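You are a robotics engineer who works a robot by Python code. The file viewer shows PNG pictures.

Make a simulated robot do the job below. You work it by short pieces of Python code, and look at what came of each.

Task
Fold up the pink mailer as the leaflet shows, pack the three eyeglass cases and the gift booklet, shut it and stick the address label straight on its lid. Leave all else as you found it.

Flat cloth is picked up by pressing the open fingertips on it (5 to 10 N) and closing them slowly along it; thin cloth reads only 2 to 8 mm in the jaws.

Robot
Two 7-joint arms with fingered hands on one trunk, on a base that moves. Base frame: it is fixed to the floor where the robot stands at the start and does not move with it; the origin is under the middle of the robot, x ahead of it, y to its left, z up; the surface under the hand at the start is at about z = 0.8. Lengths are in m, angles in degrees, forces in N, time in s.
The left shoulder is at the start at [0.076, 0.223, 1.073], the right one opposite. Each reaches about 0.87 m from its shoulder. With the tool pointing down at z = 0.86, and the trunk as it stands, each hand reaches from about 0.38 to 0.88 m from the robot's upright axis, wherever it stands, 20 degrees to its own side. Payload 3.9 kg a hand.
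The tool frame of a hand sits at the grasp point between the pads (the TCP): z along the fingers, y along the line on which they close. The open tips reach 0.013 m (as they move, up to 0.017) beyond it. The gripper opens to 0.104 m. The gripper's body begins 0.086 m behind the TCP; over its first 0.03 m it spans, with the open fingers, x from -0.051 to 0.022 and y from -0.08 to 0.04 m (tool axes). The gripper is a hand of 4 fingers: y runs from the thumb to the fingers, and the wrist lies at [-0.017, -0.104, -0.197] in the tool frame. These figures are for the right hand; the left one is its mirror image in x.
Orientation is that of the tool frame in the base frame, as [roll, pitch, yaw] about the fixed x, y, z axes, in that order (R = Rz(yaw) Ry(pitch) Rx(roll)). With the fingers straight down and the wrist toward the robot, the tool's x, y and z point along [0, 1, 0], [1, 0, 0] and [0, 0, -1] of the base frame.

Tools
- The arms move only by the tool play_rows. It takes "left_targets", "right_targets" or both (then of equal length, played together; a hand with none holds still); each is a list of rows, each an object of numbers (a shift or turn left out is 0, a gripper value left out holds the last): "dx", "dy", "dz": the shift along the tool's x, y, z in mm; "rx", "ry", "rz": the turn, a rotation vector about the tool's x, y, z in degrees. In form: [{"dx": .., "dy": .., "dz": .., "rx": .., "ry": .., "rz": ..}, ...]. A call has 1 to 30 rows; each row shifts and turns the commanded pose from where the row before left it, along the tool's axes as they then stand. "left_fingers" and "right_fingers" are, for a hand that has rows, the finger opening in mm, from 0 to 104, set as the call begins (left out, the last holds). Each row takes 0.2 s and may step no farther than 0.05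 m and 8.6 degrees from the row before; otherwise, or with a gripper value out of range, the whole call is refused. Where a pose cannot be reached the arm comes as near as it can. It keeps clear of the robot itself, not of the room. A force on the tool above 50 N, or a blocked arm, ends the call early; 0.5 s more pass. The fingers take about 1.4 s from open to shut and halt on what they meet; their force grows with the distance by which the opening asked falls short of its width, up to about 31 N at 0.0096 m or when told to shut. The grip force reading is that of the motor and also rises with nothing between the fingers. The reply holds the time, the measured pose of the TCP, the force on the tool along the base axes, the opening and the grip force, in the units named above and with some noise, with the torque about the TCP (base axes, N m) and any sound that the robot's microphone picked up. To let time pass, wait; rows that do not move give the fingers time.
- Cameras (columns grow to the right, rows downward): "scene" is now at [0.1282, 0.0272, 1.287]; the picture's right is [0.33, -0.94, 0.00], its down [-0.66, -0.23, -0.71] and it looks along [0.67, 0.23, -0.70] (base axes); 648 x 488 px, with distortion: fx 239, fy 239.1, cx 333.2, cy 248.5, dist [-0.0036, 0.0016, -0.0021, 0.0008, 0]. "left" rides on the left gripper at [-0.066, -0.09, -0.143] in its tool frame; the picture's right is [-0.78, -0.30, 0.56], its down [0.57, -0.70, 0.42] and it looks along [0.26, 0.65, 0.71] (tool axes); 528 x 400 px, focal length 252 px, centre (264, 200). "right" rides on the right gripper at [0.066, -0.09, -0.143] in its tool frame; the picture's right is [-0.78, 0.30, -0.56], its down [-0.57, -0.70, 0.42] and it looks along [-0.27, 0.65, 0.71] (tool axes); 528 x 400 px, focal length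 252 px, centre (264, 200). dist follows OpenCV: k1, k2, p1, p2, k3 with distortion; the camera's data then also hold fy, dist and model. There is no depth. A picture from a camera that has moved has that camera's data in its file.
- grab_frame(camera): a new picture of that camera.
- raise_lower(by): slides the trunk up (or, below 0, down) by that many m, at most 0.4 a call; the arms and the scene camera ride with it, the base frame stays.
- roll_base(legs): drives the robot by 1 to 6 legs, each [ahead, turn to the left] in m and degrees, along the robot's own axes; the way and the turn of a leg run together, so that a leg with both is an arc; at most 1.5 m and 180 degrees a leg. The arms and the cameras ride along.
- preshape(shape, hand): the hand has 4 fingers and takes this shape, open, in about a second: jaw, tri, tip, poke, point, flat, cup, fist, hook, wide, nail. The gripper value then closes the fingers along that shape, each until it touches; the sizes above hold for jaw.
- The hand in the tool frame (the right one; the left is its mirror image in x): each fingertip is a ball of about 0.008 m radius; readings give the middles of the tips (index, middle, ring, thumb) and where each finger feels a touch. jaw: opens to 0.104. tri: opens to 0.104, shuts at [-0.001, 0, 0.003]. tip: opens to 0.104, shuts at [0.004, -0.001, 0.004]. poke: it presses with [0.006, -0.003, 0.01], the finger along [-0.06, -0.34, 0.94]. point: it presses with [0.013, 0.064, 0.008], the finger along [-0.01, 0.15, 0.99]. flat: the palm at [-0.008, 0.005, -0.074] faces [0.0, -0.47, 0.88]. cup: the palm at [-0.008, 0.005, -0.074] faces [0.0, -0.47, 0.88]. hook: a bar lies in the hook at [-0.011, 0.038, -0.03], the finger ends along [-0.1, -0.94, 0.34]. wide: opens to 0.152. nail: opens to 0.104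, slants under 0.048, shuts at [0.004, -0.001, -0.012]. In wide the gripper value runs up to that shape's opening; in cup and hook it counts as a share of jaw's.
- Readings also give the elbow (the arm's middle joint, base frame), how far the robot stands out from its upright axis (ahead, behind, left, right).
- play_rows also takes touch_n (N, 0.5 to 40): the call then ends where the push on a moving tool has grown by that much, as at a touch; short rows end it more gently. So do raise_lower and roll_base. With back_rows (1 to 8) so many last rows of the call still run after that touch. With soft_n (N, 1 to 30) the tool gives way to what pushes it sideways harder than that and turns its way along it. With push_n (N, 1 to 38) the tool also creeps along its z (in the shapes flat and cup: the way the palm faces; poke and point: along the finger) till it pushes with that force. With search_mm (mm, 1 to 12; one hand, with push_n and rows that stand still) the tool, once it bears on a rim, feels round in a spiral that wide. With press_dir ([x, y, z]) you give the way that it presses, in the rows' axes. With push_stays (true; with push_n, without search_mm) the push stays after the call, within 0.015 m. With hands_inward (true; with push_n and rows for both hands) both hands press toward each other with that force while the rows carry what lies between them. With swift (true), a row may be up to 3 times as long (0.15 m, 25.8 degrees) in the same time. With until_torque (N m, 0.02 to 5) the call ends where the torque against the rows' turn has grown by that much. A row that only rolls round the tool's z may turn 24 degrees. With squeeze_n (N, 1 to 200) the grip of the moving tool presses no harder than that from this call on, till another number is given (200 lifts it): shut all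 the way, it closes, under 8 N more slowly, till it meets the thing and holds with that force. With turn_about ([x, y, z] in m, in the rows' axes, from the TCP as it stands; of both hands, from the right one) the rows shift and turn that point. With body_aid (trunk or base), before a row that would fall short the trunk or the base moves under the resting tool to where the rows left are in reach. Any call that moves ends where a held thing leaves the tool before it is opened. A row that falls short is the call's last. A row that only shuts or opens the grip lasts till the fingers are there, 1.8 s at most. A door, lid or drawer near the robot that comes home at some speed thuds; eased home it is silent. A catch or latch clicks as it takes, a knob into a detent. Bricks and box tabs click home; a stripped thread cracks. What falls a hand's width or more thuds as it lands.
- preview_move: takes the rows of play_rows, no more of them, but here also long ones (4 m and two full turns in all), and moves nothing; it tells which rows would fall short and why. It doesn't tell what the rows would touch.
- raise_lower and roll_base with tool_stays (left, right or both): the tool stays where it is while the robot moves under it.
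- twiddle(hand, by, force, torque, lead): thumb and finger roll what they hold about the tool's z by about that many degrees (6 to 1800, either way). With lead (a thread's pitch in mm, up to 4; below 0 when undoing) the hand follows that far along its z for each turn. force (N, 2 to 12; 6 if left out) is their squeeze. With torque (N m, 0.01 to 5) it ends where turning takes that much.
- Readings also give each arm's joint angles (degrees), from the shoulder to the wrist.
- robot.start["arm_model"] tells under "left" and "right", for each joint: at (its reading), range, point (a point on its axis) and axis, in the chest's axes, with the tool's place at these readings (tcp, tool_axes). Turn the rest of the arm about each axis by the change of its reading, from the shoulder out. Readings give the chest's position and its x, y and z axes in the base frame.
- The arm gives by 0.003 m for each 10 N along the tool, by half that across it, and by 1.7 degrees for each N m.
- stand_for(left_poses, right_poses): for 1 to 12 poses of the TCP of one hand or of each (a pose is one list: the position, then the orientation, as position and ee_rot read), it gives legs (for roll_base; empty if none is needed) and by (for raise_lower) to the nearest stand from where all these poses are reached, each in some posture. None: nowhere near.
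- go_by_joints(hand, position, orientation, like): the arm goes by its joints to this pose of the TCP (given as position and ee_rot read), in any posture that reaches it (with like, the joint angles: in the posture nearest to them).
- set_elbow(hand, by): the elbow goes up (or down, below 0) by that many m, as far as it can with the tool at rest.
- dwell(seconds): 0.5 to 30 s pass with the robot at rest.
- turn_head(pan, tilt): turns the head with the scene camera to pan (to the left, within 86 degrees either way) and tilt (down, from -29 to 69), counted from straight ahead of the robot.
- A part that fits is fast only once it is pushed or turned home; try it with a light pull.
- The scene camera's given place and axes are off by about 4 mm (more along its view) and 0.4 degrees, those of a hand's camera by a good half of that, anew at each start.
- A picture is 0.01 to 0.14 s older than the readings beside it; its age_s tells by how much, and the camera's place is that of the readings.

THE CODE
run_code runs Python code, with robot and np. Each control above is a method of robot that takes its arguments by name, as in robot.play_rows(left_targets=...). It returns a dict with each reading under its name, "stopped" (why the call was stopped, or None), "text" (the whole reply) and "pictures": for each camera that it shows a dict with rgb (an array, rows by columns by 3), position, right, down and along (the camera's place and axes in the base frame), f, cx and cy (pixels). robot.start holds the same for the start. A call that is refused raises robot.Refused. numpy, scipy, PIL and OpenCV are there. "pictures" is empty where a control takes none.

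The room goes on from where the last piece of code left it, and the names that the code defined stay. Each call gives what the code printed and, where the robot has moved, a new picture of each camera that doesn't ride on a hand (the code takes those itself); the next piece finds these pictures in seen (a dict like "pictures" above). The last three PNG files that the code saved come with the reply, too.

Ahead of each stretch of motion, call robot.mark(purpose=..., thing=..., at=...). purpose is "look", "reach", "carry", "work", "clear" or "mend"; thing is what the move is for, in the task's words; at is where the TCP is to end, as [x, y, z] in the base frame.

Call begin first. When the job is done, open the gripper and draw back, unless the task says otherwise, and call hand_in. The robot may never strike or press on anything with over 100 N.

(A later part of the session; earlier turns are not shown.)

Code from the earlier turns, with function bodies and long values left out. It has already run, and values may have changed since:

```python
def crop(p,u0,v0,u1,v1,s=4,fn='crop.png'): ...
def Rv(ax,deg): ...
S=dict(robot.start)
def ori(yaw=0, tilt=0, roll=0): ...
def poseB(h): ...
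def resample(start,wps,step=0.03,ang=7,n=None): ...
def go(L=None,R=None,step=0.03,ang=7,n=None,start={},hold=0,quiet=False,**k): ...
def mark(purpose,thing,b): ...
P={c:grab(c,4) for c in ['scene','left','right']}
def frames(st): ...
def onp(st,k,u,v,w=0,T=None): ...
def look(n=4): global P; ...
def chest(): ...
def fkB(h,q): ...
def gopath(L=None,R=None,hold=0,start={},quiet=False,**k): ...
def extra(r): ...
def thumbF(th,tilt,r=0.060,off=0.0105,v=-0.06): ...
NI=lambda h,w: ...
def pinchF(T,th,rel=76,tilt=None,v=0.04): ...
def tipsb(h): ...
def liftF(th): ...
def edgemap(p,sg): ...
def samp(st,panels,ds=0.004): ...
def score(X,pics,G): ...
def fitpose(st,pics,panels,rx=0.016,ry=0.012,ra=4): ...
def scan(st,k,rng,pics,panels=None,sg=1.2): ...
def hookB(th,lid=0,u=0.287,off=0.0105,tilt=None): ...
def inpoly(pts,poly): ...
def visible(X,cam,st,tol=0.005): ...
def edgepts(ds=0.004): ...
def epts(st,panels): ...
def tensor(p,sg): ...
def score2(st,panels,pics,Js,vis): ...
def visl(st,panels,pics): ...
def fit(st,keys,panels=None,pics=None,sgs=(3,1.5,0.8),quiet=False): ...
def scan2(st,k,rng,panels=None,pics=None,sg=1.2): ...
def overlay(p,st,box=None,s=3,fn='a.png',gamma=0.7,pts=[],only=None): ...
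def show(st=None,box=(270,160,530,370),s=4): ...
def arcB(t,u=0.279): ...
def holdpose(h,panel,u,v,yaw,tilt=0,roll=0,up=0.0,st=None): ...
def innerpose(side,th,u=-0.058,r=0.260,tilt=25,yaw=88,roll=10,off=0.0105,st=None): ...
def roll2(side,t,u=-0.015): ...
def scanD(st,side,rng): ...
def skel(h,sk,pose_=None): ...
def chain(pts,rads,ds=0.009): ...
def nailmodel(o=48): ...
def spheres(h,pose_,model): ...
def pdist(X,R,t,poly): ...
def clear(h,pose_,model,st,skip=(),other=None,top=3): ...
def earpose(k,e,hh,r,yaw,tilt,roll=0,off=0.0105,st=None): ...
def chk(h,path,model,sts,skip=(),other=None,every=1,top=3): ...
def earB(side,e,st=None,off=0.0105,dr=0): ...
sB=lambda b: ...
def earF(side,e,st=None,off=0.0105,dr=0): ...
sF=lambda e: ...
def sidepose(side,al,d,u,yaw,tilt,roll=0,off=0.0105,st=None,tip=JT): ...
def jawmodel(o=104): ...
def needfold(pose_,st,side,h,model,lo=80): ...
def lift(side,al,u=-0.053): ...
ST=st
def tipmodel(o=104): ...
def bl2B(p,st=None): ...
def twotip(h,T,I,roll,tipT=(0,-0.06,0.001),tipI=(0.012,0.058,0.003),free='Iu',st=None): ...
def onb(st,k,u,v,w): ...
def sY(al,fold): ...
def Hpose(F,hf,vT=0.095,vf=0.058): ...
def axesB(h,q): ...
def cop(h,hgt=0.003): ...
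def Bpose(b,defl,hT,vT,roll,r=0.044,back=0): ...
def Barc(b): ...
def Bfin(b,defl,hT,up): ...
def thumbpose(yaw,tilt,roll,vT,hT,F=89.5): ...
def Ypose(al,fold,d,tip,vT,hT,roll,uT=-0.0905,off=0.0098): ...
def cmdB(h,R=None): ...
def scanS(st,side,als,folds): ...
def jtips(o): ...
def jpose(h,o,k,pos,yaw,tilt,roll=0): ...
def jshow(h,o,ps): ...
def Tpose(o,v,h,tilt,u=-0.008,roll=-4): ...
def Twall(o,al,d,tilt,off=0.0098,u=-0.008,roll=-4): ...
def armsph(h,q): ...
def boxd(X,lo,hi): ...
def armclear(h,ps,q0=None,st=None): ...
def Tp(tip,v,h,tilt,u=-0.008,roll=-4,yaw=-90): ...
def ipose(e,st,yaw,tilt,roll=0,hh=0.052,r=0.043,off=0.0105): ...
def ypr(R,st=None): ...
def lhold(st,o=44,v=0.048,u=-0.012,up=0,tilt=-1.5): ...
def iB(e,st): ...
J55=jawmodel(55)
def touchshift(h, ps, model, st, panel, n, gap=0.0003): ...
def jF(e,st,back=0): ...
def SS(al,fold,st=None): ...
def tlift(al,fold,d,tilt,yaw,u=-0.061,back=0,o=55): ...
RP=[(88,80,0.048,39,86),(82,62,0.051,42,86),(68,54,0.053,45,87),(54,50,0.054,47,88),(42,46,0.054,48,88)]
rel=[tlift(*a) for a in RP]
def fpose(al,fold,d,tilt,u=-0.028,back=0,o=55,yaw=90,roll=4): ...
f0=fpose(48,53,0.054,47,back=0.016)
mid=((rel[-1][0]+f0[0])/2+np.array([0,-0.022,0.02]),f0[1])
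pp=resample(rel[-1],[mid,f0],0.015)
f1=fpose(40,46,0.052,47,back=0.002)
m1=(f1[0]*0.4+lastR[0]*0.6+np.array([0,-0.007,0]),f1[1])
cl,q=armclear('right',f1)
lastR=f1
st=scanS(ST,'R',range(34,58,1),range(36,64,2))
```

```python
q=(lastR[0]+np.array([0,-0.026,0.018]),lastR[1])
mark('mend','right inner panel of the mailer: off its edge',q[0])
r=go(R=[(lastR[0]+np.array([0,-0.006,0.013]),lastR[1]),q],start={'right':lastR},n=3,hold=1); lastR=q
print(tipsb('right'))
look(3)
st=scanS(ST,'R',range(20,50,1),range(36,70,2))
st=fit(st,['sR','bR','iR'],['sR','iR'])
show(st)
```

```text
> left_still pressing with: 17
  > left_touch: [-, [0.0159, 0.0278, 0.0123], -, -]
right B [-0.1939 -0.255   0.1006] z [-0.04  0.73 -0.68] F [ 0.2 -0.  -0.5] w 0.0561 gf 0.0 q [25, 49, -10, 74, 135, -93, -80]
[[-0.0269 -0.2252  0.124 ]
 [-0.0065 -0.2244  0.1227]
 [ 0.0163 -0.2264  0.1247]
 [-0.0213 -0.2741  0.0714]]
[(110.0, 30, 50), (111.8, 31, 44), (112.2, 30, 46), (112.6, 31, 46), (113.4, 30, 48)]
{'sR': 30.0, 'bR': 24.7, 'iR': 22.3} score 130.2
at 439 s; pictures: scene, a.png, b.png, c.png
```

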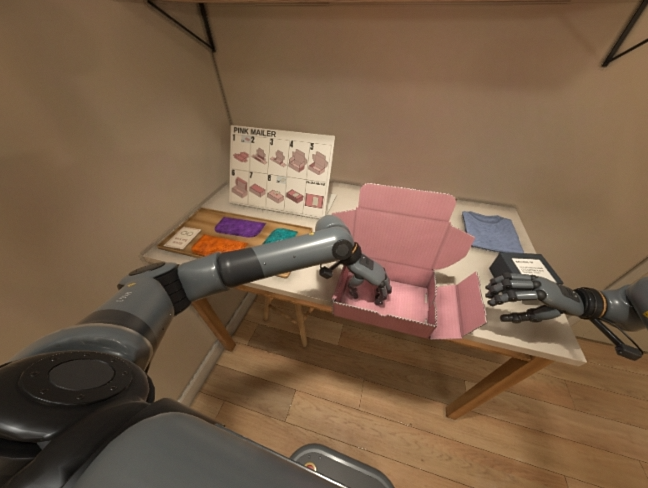

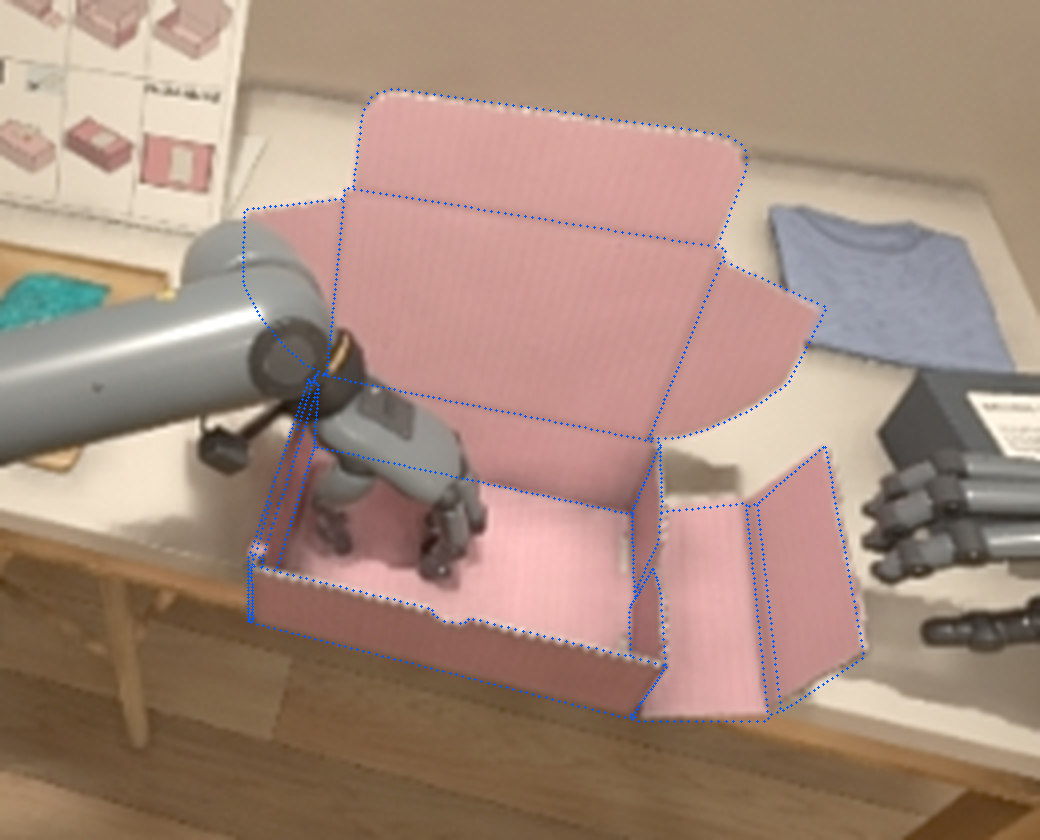

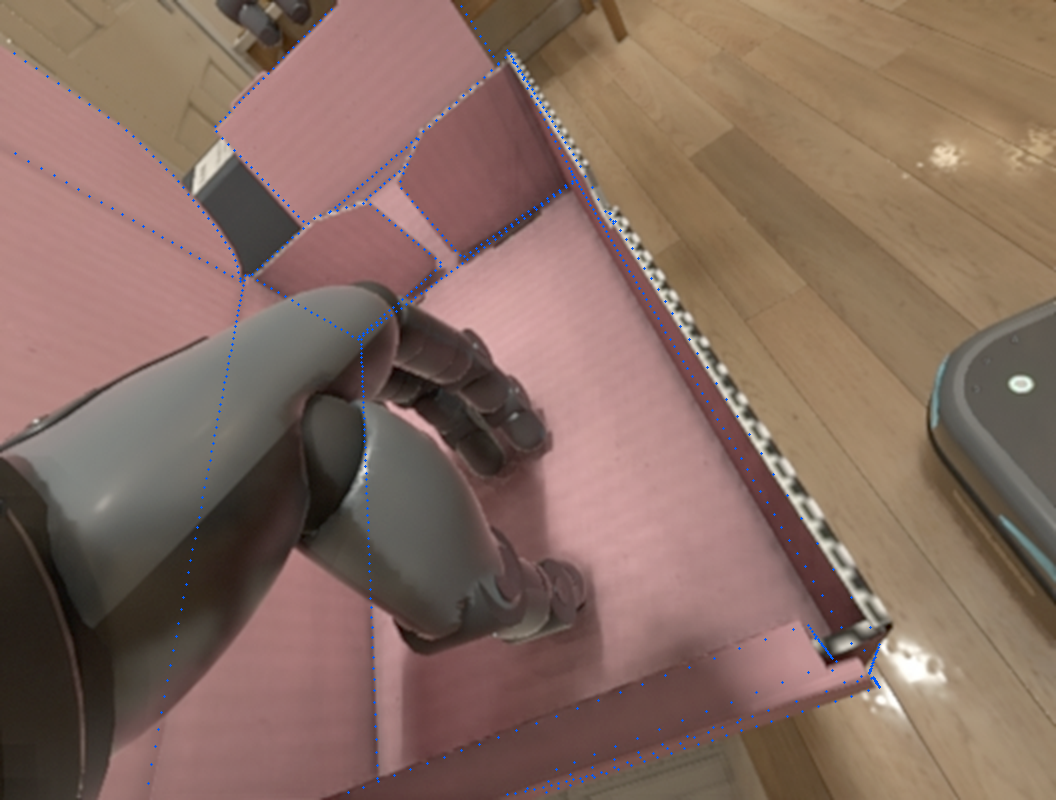

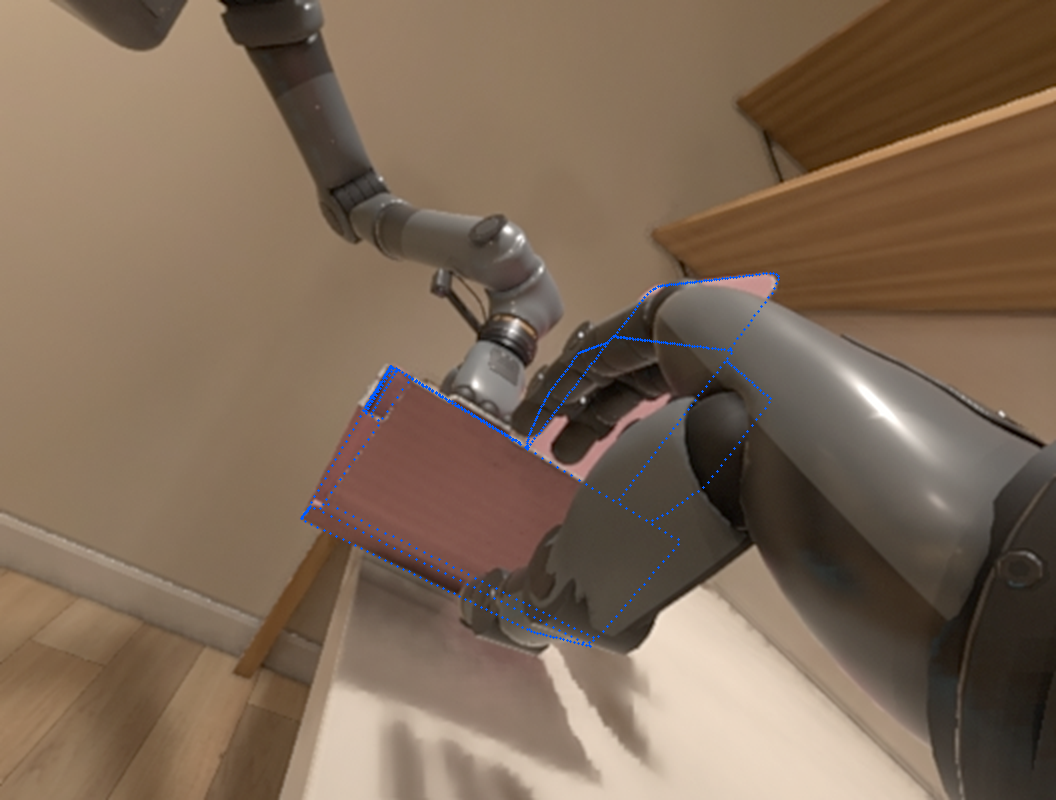

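```python
FP=[(30,47,0.051,47),(45,52,0.051,47),(60,57,0.050,46),(75,63,0.049,44),(86,70,0.047,41),(88,81,0.046,36),(88,95,0.045,28),(88,115,0.048,14),(89,137,0.054,0)]
pathR=[fpose(*a) for a in FP]
a1=(fpose(30,47,0.066,47,back=0.018)[0],pathR[0][1]); a2=fpose(30,47,0.051,47,back=0.009)
chk('right',resample(lastR,[a1,a2],0.008),J55,SS(30,47))
oth=spheres('left',poseB('left'),jawmodel(44))[:2]
for a,p in zip(FP,pathR):
    j=jshow('right',55,p); print(a,j['T'],j['I'],[c for c in clear('right',p,J55,SS(a[0],a[1]),other=oth,top=12) if 'iR' not in c[0]][:3])
q=np.array(S['right_joint angles'])
for ps in [a1,a2]+pathR[::2]:
    cl,q=armclear('right',ps,q); print(np.round(q).astype(int).tolist(),cl[:2])
```

```text
0 [-0.195 -0.258  0.095] [('mtip-iR', 11), ('itip-iR', 11), ('rtip-iR', 14)]
1 [-0.195 -0.261  0.088] [('itip-iR', 13), ('mtip-iR', 13), ('rtip-iR', 16)]
2 [-0.195 -0.263  0.082] [('itip-iR', 16), ('mtip-iR', 17), ('rtip-iR', 19)]
3 [-0.195 -0.262  0.076] [('itip-iR', 16), ('mtip-iR', 17), ('rtip-iR', 19)]
4 [-0.195 -0.257  0.071] [('itip-iR', 13), ('mtip-iR', 13), ('rtip-iR', 16)]
5 [-0.195 -0.253  0.066] [('itip-iR', 9), ('mtip-iR', 10), ('rtip-iR', 12)]
(30, 47, 0.051, 47) [-0.022, -0.262, 0.041] [-0.028, -0.213, 0.092] [('ttip-table', 33), ('thumb-table', 39), ('mtip-bR', 41)]
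(45, 52, 0.051, 47) [-0.022, -0.231, 0.062] [-0.028, -0.182, 0.113] [('mtip-bR', 41), ('itip-bR', 42), ('rtip-bR', 42)]
(60, 57, 0.05, 46) [-0.022, -0.197, 0.073] [-0.028, -0.148, 0.123] [('ttip-bR', 28), ('ttip-sR', 29), ('thumb-bR', 36)]
(75, 63, 0.049, 44) [-0.022, -0.163, 0.073] [-0.028, -0.111, 0.121] [('ttip-bR', 11), ('ttip-sR', 11), ('thumb-bR', 19)]
(86, 70, 0.047, 41) [-0.022, -0.14, 0.066] [-0.028, -0.086, 0.111] [('ttip-sR', 3), ('ttip-bR', 6), ('thumb-sR', 9)]
(88, 81, 0.046, 36) [-0.021, -0.136, 0.061] [-0.028, -0.078, 0.101] [('ttip-sR', 1), ('thumb-sR', 7), ('thumb-bR', 8)]
(88, 95, 0.045, 28) [-0.021, -0.137, 0.058] [-0.028, -0.075, 0.09] [('ttip-sR', 3), ('thumb-sR', 8), ('thumb-bR', 10)]
(88, 115, 0.048, 14) [-0.019, -0.139, 0.055] [-0.028, -0.071, 0.071] [('ttip-sR', 5), ('thumb-sR', 7), ('thumb-bR', 10)]
(89, 137, 0.054, 0) [-0.018, -0.142, 0.048] [-0.028, -0.072, 0.047] [('thumb-sR', 9), ('thumb-bR', 9), ('ttip-sR', 9)]
[24, 42, -1, 71, 125, -99, -79] [('disp', 44), ('table', 68)]
[23, 40, -2, 71, 124, -98, -80] [('disp', 40), ('table', 54)]
[23, 39, -2, 73, 123, -97, -79] [('disp', 39), ('table', 56)]
[20, 36, -2, 87, 120, -90, -70] [('disp', 44), ('table', 92)]
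[21, 34, -9, 94, 113, -82, -66] [('disp', 46), ('table', 102)]
[25, 40, -18, 98, 106, -78, -60] [('disp', 64), ('table', 135)]
[42, 49, -43, 104, 93, -74, -44] [('disp', 125), ('table', 189)]
at 439 s; pictures: none, as the robot has not moved
```

```python
FP=[(30,47,0.051,47),(45,52,0.051,48),(60,57,0.050,49),(75,63,0.047,50),(85,70,0.044,47),(88,82,0.043,38),(88,96,0.044,29),(88,115,0.048,14),(89,137,0.054,0)]
pathR=[fpose(*a) for a in FP]
for a,p in zip(FP,pathR):
    j=jshow('right',55,p); print(a,j['T'],j['I'])
mark('reach','right inner panel of the mailer: fingertips behind it',a2[0])
r=go(R=[a1,a2],start={'right':lastR},step=0.012,quiet=True)
mark('work','right side wall of the mailer: raise it and roll the inner panel in',pathR[-1][0])
r=gopath(R=resample(a2,pathR[:7],0.014,5),start={'right':a2}); lastR=pathR[6]
print(tipsb('right'),S['right_fingertips'])
look(3)
st=scanS(ST,'R',range(76,98,2),range(70,124,4))
show(st)
```

```text
(30, 47, 0.051, 47) [-0.022, -0.262, 0.041] [-0.028, -0.213, 0.092]
(45, 52, 0.051, 48) [-0.022, -0.23, 0.061] [-0.028, -0.182, 0.113]
(60, 57, 0.05, 49) [-0.022, -0.195, 0.07] [-0.028, -0.148, 0.123]
(75, 63, 0.047, 50) [-0.022, -0.159, 0.067] [-0.028, -0.113, 0.12]
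(85, 70, 0.044, 47) [-0.022, -0.14, 0.06] [-0.028, -0.091, 0.111]
(88, 82, 0.043, 38) [-0.021, -0.137, 0.057] [-0.028, -0.081, 0.1]
(88, 96, 0.044, 29) [-0.021, -0.138, 0.056] [-0.028, -0.076, 0.089]
(88, 115, 0.048, 14) [-0.019, -0.139, 0.055] [-0.028, -0.071, 0.071]
(89, 137, 0.054, 0) [-0.018, -0.142, 0.048] [-0.028, -0.072, 0.047]
  > left_still pressing with: 17
  > left_touch: [-, [0.0164, 0.0277, 0.0128], -, -]
  > right_touch: [-, [-0.0156, 0.0355, 0.0127], -, -]
right B [-0.1938 -0.1115  0.0752] z [-0.05  0.49 -0.87] F [1.4 0.1 2.2] w 0.0573 gf 0.2 q [29, 48, -26, 98, 116, -70, -64]
[[-0.0282 -0.0759  0.0898]
 [-0.0079 -0.0743  0.089 ]
 [ 0.015  -0.0763  0.0907]
 [-0.0218 -0.1383  0.0544]] [[0.0095, 0.0343, 0.0033], [-0.0108, 0.0361, 0.0036], [-0.0336, 0.0361, -0.0001], [0.0004, -0.0371, 0.0031]]
[(100.5, 88, 94), (101.6, 90, 94), (108.8, 92, 86), (110.7, 90, 86), (116.4, 90, 90)]
at 443 s; pictures: scene, a.png, b.png, c.png
```

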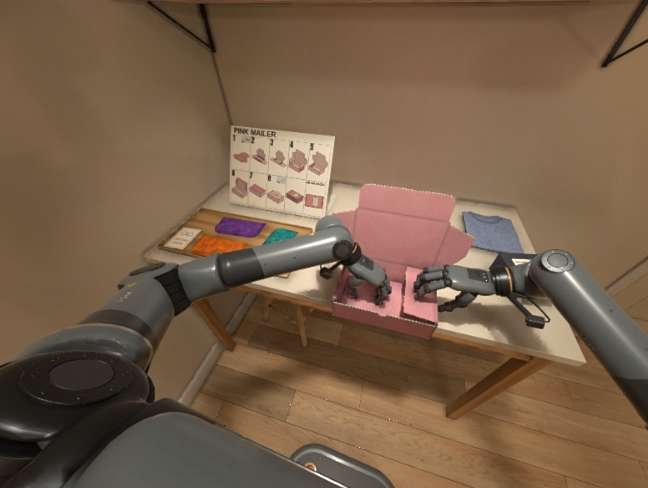

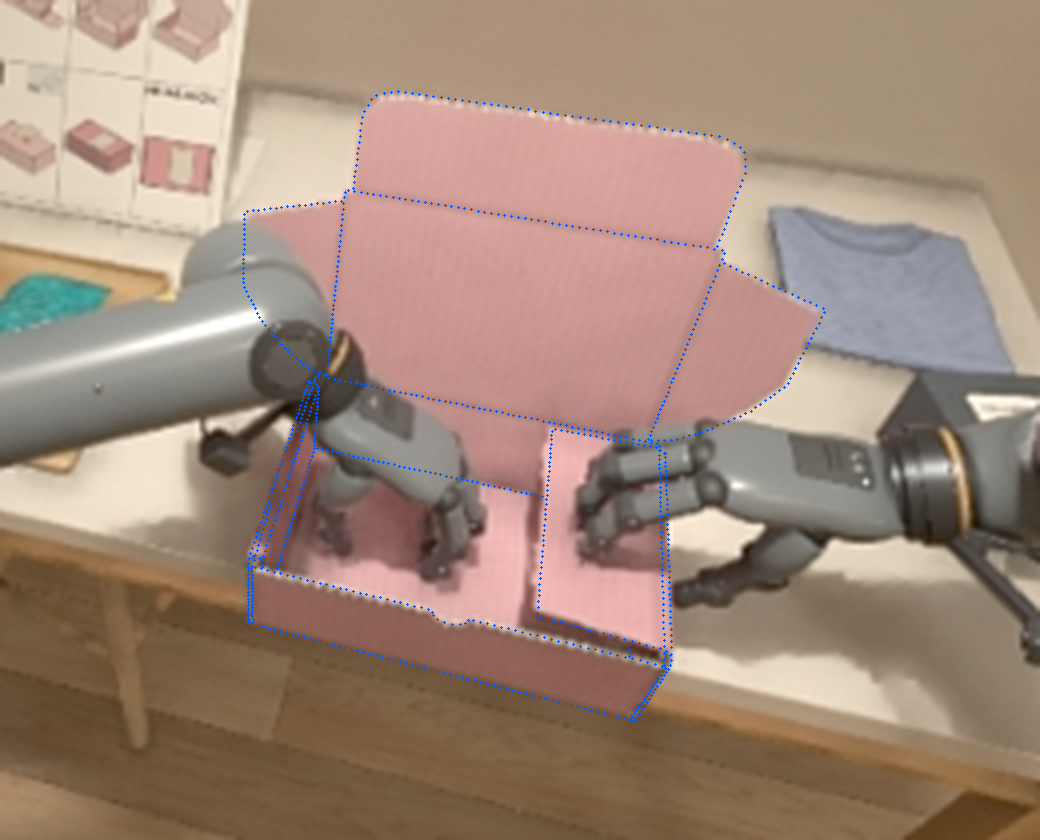

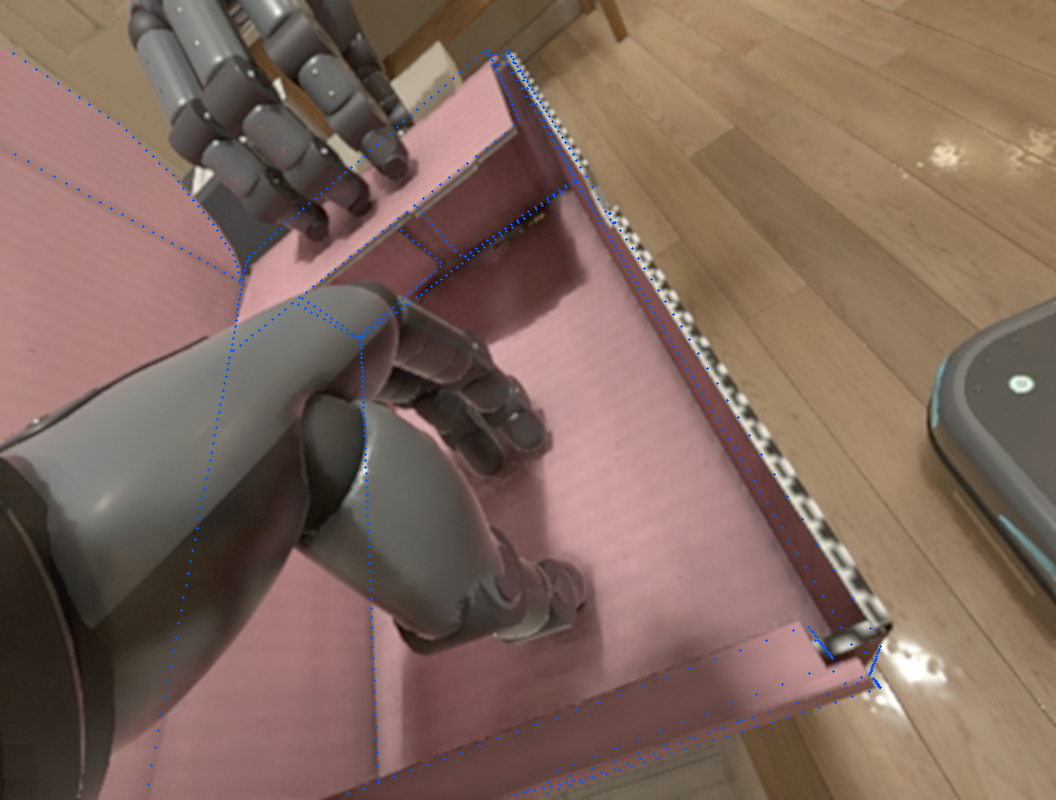

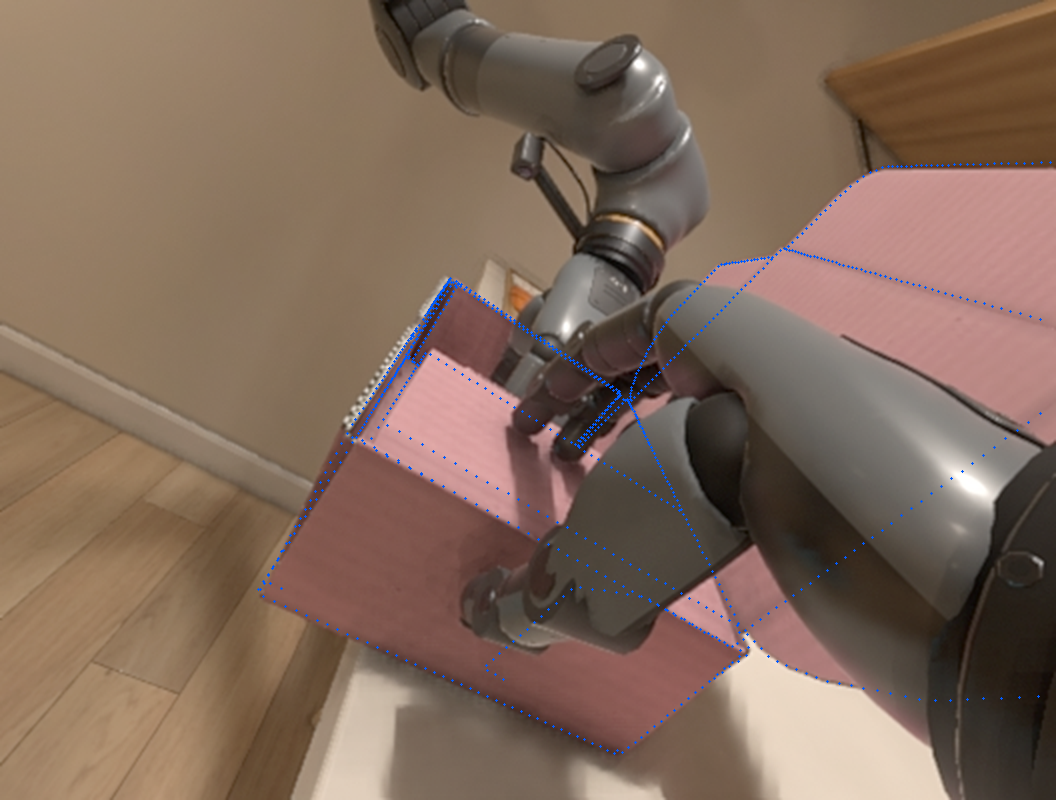

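```python
r=gopath(R=resample(lastR,pathR[7:],0.014,5),start={'right':lastR}); lastR=pathR[-1]
print(tipsb('right'),S['right_fingertips'])
def TR(o,v,h,tilt=0,u=-0.018): return jpose('right',o,'T',(u,v,h),90,tilt,4)
if np.linalg.norm(S['right_force'])<8 and not r['stopped']:
    pa=TR(34,-0.1345,0.036); print(pa[0]-lastR[0])
    r=go(R=[pa],start={'right':lastR},right_fingers=28,n=3,hold=1); lastR=pa if not r['stopped'] else cmdB('right')
    print(tipsb('right'),S['right_fingertips'])
look(3)
st=scanS(ST,'R',range(82,98,2),range(110,176,4))
show(st)
```

```text
> left_still pressing with: 17
  > left_touch: [-, [0.0161, 0.0284, 0.013], -, -]
  > right_touch: [-, [-0.0158, 0.0347, 0.0133], -, -]
right B [-0.1903 -0.1112  0.051 ] z [-0.07  0.   -1.  ] F [0.1 0.9 2.4] w 0.0564 gf 0.2 q [42, 50, -43, 104, 93, -74, -44]
[[-0.0259 -0.0729  0.0485]
 [-0.0057 -0.0712  0.0468]
 [ 0.0173 -0.0713  0.0489]
 [-0.0171 -0.1443  0.0478]] [[0.0095, 0.0343, 0.0033], [-0.0108, 0.0361, 0.0036], [-0.0336, 0.0361, -0.0001], [0.0004, -0.0371, 0.0031]]
[ 0.00025798 -0.00234942 -0.01164064]
  > left_still pressing with: 17
  > left_touch: [-, [0.0161, 0.0278, 0.0116], -, -]
  > right_touch: [[0.0098, 0.0203, 0.007], -, -, [0.0002, -0.0155, 0.0031]]
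right B [-0.1897 -0.1146  0.0401] z [-0.07  0.   -1.  ] F [-0.8 -0.1  2.4] w 0.0354 gf 6.4 q [41, 49, -43, 103, 92, -73, -45]
[[-0.0246 -0.0856  0.037 ]
 [-0.0051 -0.0835  0.0349]
 [ 0.0168 -0.0843  0.0383]
 [-0.0162 -0.1343  0.037 ]] [[0.0087, 0.0249, 0.0038], [-0.0108, 0.0271, 0.0045], [-0.0325, 0.0264, -0.0004], [0.0001, -0.0238, 0.0031]]
[(90.9, 88, 130), (90.9, 90, 122), (91.5, 96, 130), (92.9, 90, 126), (96.9, 90, 130)]
at 447 s; pictures: scene, a.png, b.png, c.png
```

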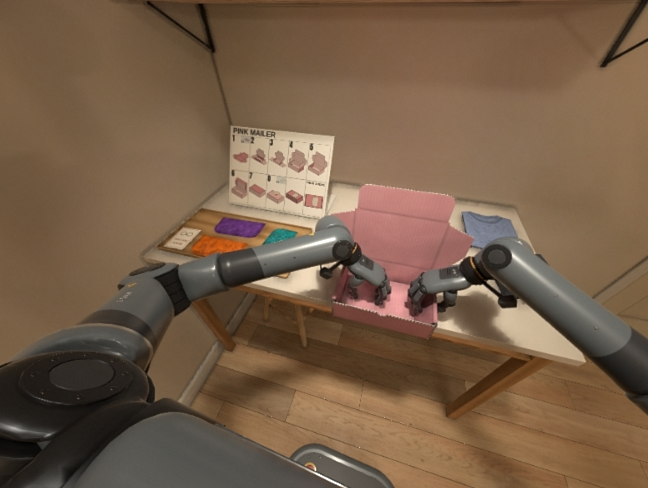

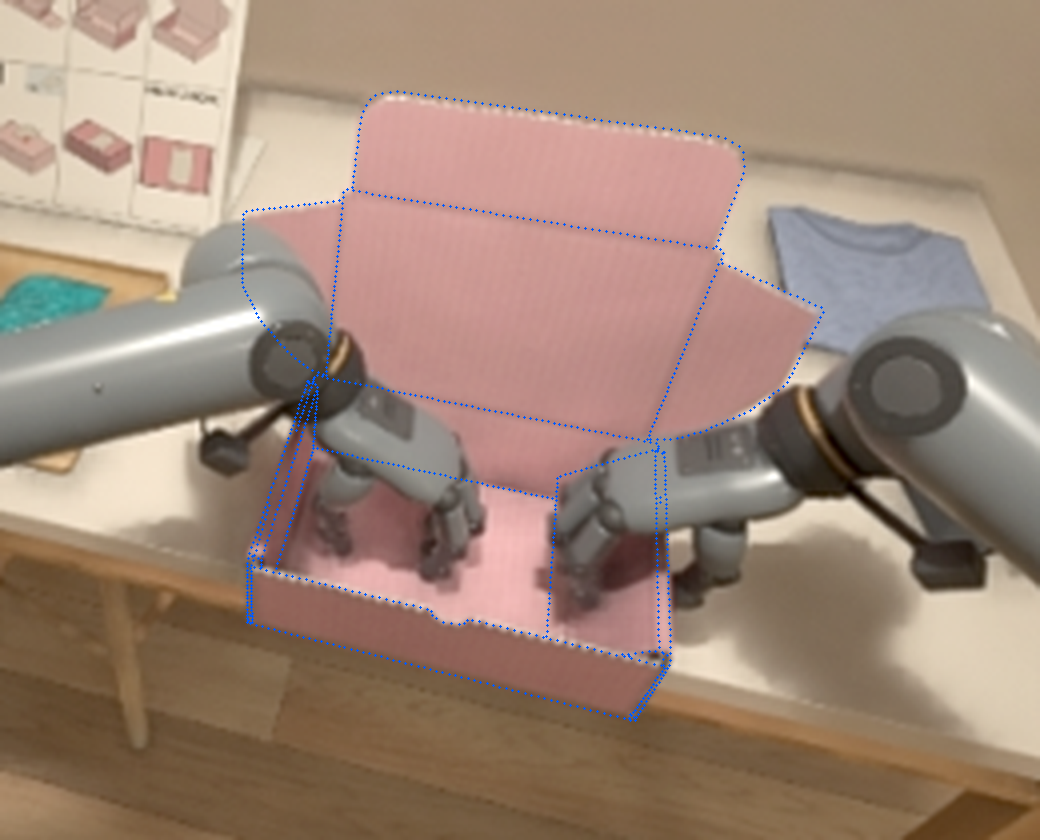

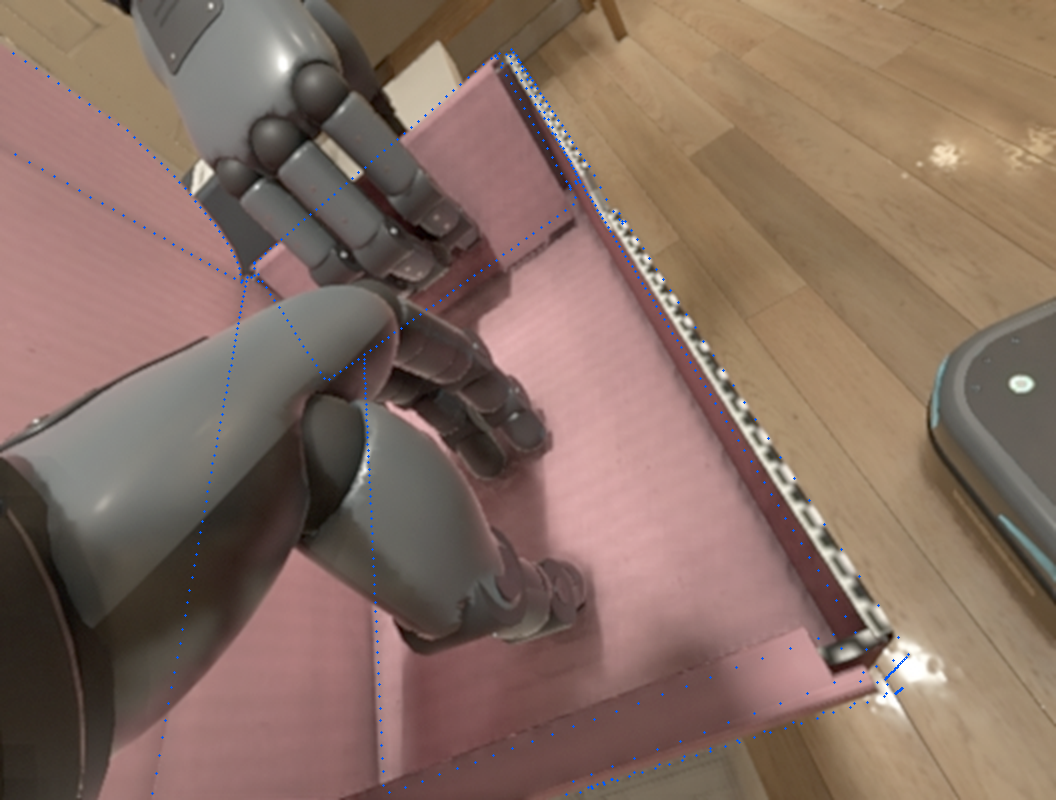

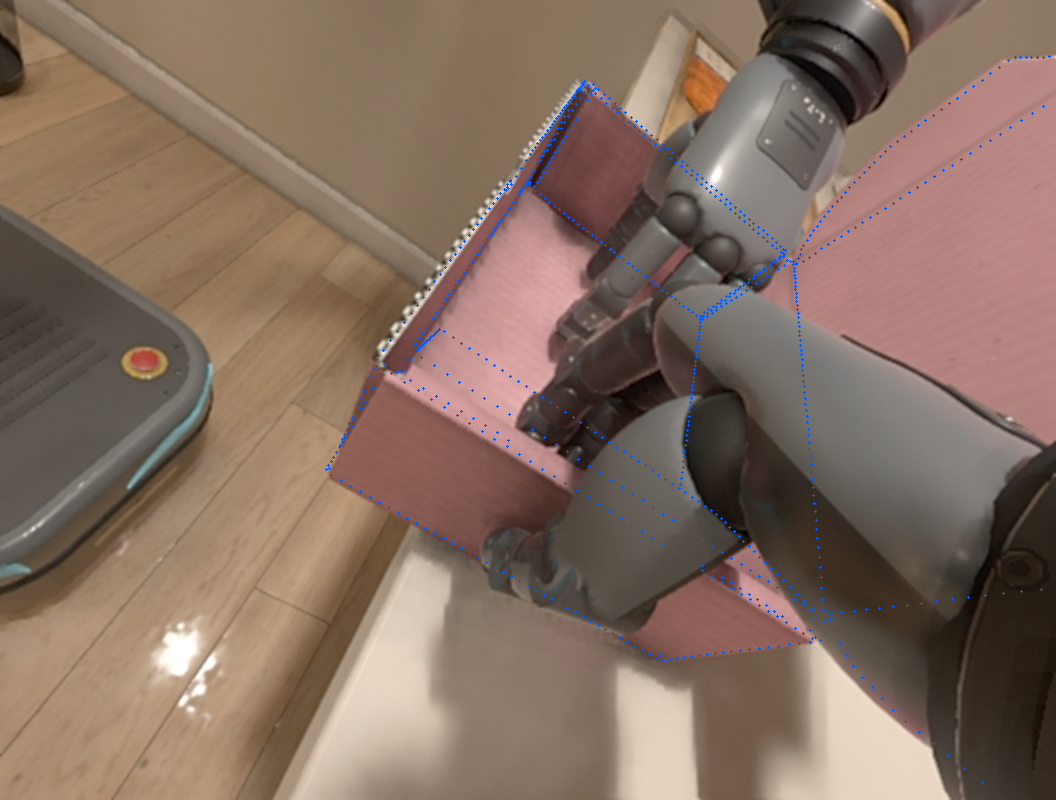

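```python
p0,R0=lastR; ev=Rv([0,0,1],ST['yaw'])@np.array([0,1,0.])
path=[(p0+np.array([0,0,-dz])-dv*ev,R0) for dz,dv in [(0.005,0.002),(0.010,0.004),(0.014,0.006),(0.015,0.0075),(0.015,0.009),(0.015,0.010),(0.015,0.011),(0.015,0.012)]]
mark('work','right side wall of the mailer: press the tabs into their slots',path[-1][0])
r=gopath(R=path,start={'right':lastR},right_fingers=0,hold=10); lastR=path[-1]
print(tipsb('right'),S['right_fingertips'])
```

```text
> left_mean force: [0.82, 3.65, 16.58]
  > left_still pressing with: 17
  > left_touch: [-, [0.0163, 0.028, 0.0121], -, -]
  > right_mean force: [-2.53, -4.97, 20.76]
  > right_touch: [[0.0082, 0.0074, 0.0029], [-0.0107, 0.0068, 0.0014], [-0.0306, 0.0066, -0.0002], [0.0005, -0.003, -0.0006]]
right B [-0.1893 -0.127   0.0326] z [-0.06  0.   -1.  ] F [-3.7 -7.6 18.5] w 0.0147 gf 30.9 q [40, 50, -43, 102, 93, -73, -47]
[[-0.0228 -0.1111  0.0298]
 [-0.0044 -0.11    0.0302]
 [ 0.0155 -0.1103  0.0303]
 [-0.0156 -0.1306  0.0337]] [[0.0075, 0.0118, 0.0033], [-0.0108, 0.013, 0.0018], [-0.0307, 0.0129, 0.0005], [0.0004, -0.0076, -0.0011]]
at 451 s; pictures: scene
```

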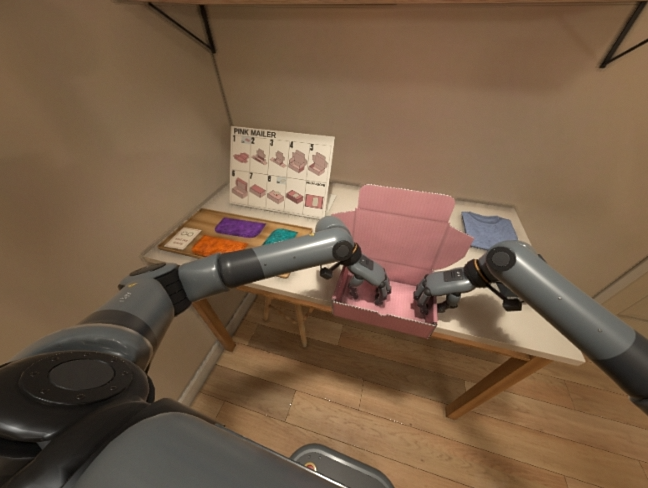

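```python
cl=cmdB('left'); cr=cmdB('right'); ml=poseB('left'); mr=poseB('right')
print(cl[0]-ml[0], cr[0]-mr[0], lastR[0]-mr[0])
D=np.array([0.072,0,0])
R1=(mr[0]+[0,0,-0.001],lastR[1]); L1=(ml[0]+[0,0,0.006],cl[1])
fr=[0,0.12,0.35,0.65,0.88,1.0]
mark('carry','pink mailer: fully onto the table',R1[0]+D)
r=gopath(L=[(L1[0]+f*D,L1[1]) for f in fr],R=[(R1[0]+f*D,R1[1]) for f in fr],start={'left':cl,'right':lastR},hold=2)
lastR=(R1[0]+D,R1[1])
mark('clear','right side wall of the mailer',lastR[0])
r=go(R=[(lastR[0]+[0,0.003,0.004],lastR[1])],start={'right':lastR},right_fingers=44,n=1,hold=3); lastR=(lastR[0]+[0,0.003,0.004],lastR[1])
look(3)
st=fit({**ST,'x':ST['x']+0.072,'sR':90,'bR':90,'iR':90,'eFR':90,'eBR':90},['x','y','yaw','B','F','sR'],['floor','F','B','lid','tuck','wR','wL','sL','sR'])
show(st,box=(270,130,530,340))
```

```text
[-0.00037951 -0.00082041 -0.01053707] [ 0.00065595  0.00214512 -0.01138141] [-0.00261704  0.00166334 -0.00960487]
  > left_mean force: [0.27, 0.11, -0.07]
  > right_mean force: [-1.19, -0.21, 3.53]
  > right_touch: [[0.0085, 0.0084, 0.0023], [-0.0106, 0.0078, 0.0023], [-0.0314, 0.0078, 0.0007], [0.0011, -0.0027, -0.0001]]
left B [-0.1111  0.0403  0.0205] z [-0.05  0.02 -1.  ] F [-0.1 -0.2  0.8] w 0.0443 gf 0.0 q [48, 41, -47, 89, 86, -68, -38]
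right B [-0.1155 -0.1267  0.0339] z [-0.07  0.01 -1.  ] F [-1.  -1.3  4.5] w 0.0134 gf 31.1 q [51, 40, -44, 81, 95, -77, -56]
  > left_mean force: [-0.03, 0.01, 0.0]
  > right_mean force: [0.04, -0.12, -0.11]
right B [-0.1155 -0.1238  0.0362] z [-0.07  0.01 -1.  ] F [ 0.6  0.1 -0.3] w 0.0433 gf 0.1 q [51, 41, -44, 82, 95, -77, -54]
{'x': -0.0996, 'y': -0.0015, 'yaw': 0.1, 'B': 85.6, 'F': 90.2, 'sR': 89.7} score 593.1
at 455 s; pictures: scene, a.png, b.png, c.png
```

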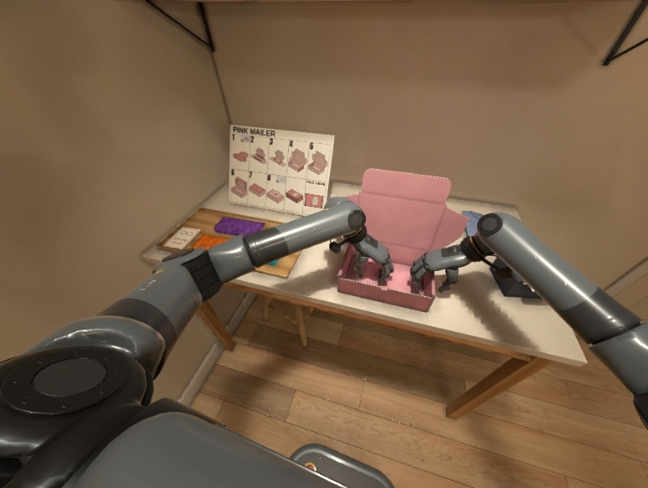

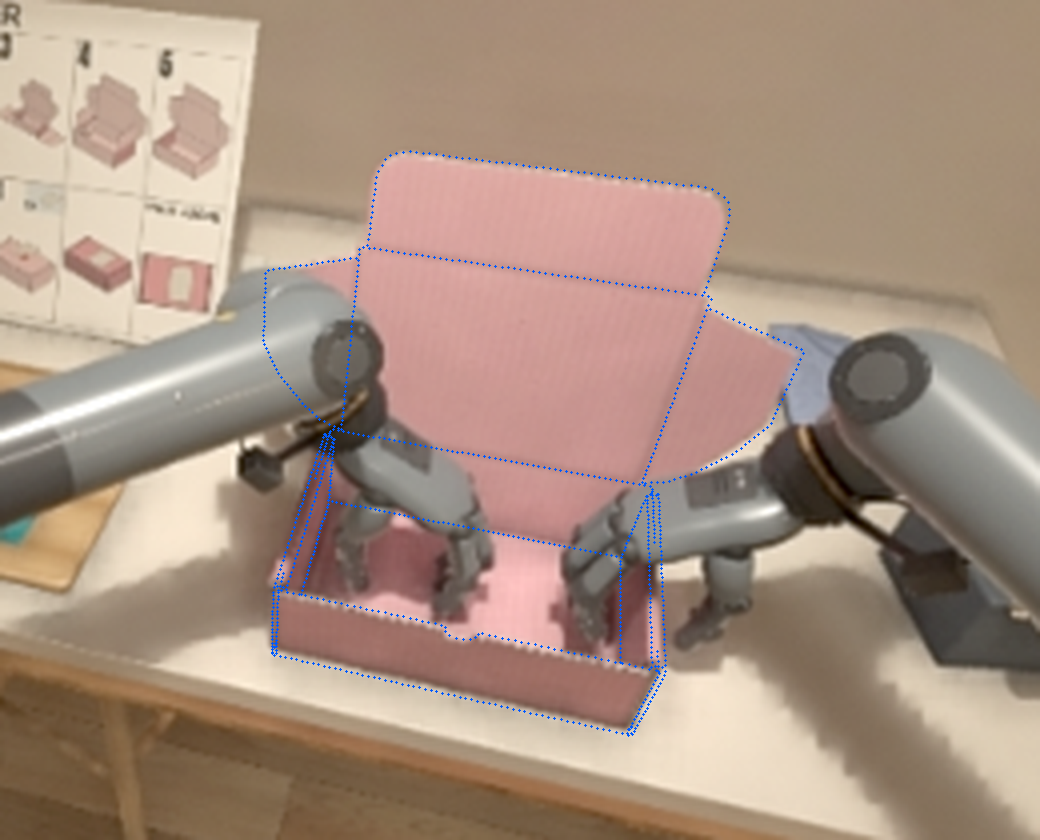

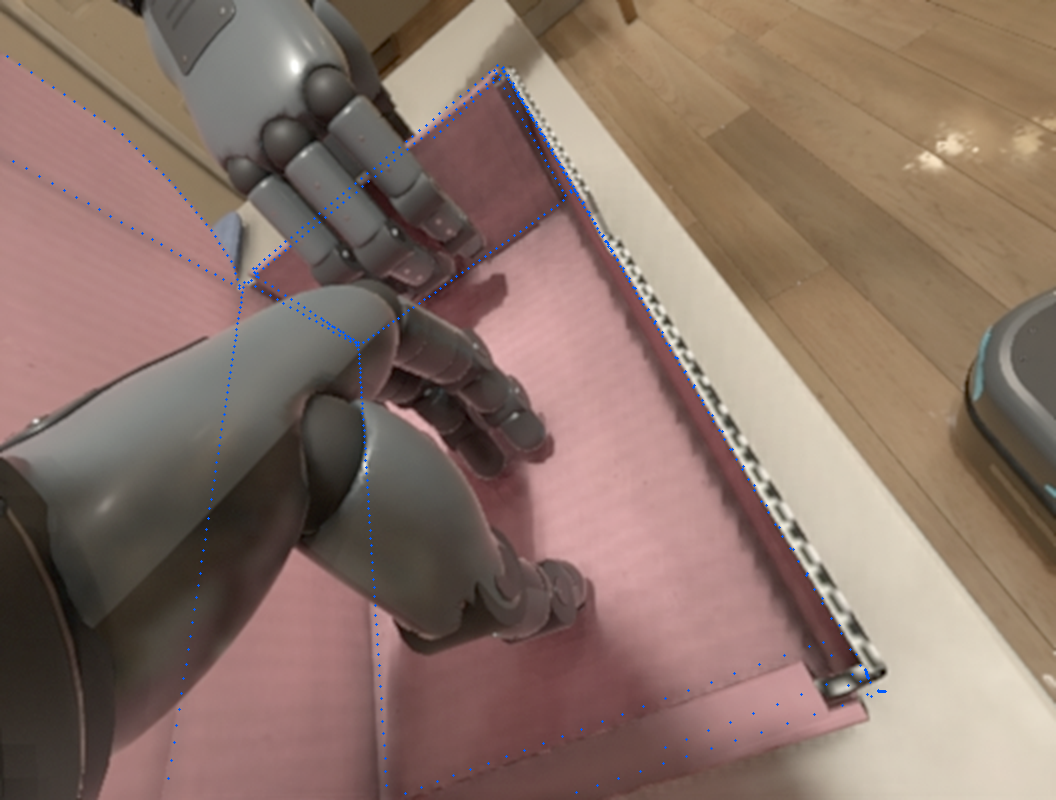

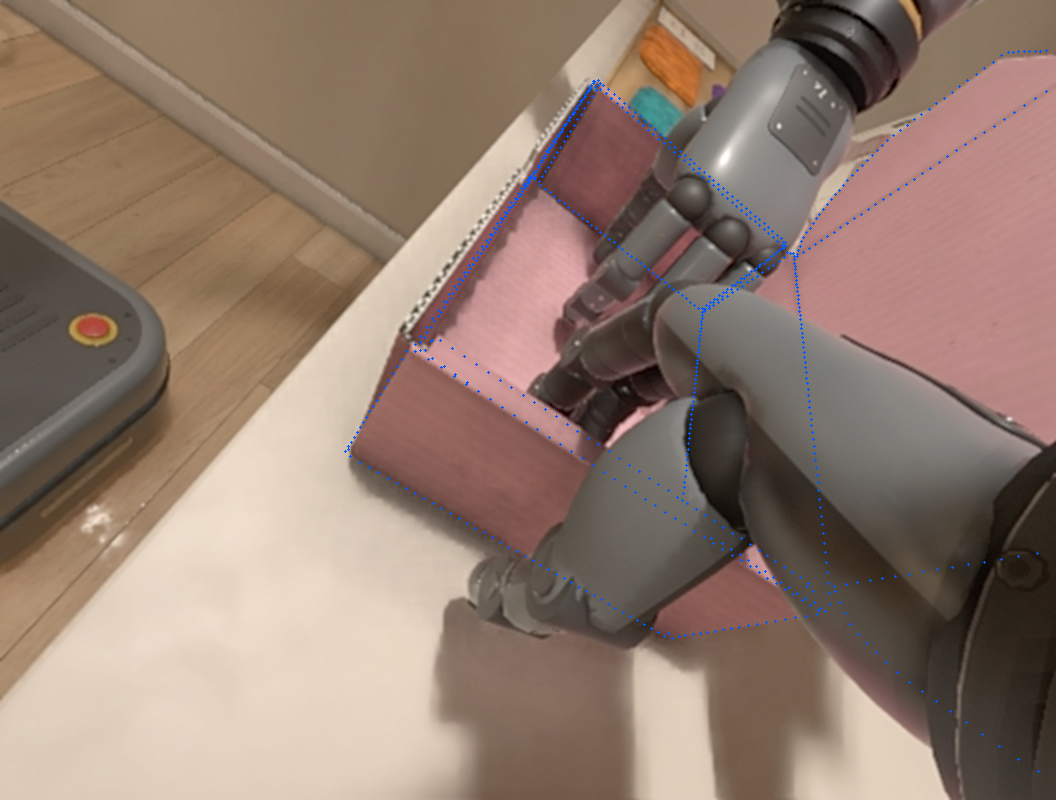

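```python
ST.update(st)
look(6)
crop(P['left'],190,20,320,160,7,'a.png')
crop(P['right'],190,30,350,200,6,'b.png')
crop(P['left'],330,280,470,390,7,'c.png')
print(r['text'][-900:])
```

```text
7.5, 89.2, 85.5, -67.5, -37.8]
left_elbow: [0.2261, 0.3909, 1.0295]
right_position: [0.5857, -0.0151, 0.8362]
right_ee_rot: [179.6, -3.9, -167.4]
right_force: [0.6, 0.2, -0.3]
right_mean force: [0.04, -0.12, -0.11]
right_moment: [0.05, 0.0, 0.01]
right_grip_width: 0.0433
right_gripper_force: 0.1
right_shape: jaw
right_fingertips: [[0.0088, 0.0298, 0.0032], [-0.0108, 0.0304, 0.0041], [-0.0324, 0.0301, -0.0007], [0.0002, -0.0309, 0.0026]]
right_joint angles: [50.8, 40.7, -44.5, 81.5, 95.0, -76.6, -54.5]
right_elbow: [0.3535, -0.3176, 1.0425]
right joints allow a turn about the tool's z of: [150.0, -70.0]
trunk travel left (down, up): [-0.608, 0.332]
robot x, y, heading: [-0.0157, -0.0136, 9.2]
stands out: [0.676, 0.243, 0.442, 0.439]
chest position: [-0.0122, -0.0151, 1.1545]
chest axes: [[0.9873, 0.1589, -0.0001], [-0.1589, 0.9873, 0.0001], [0.0001, 0.0, 1.0]]
head pan, tilt: [19.1, 44.6]
at 455 s; pictures: a.png, b.png, c.png
```

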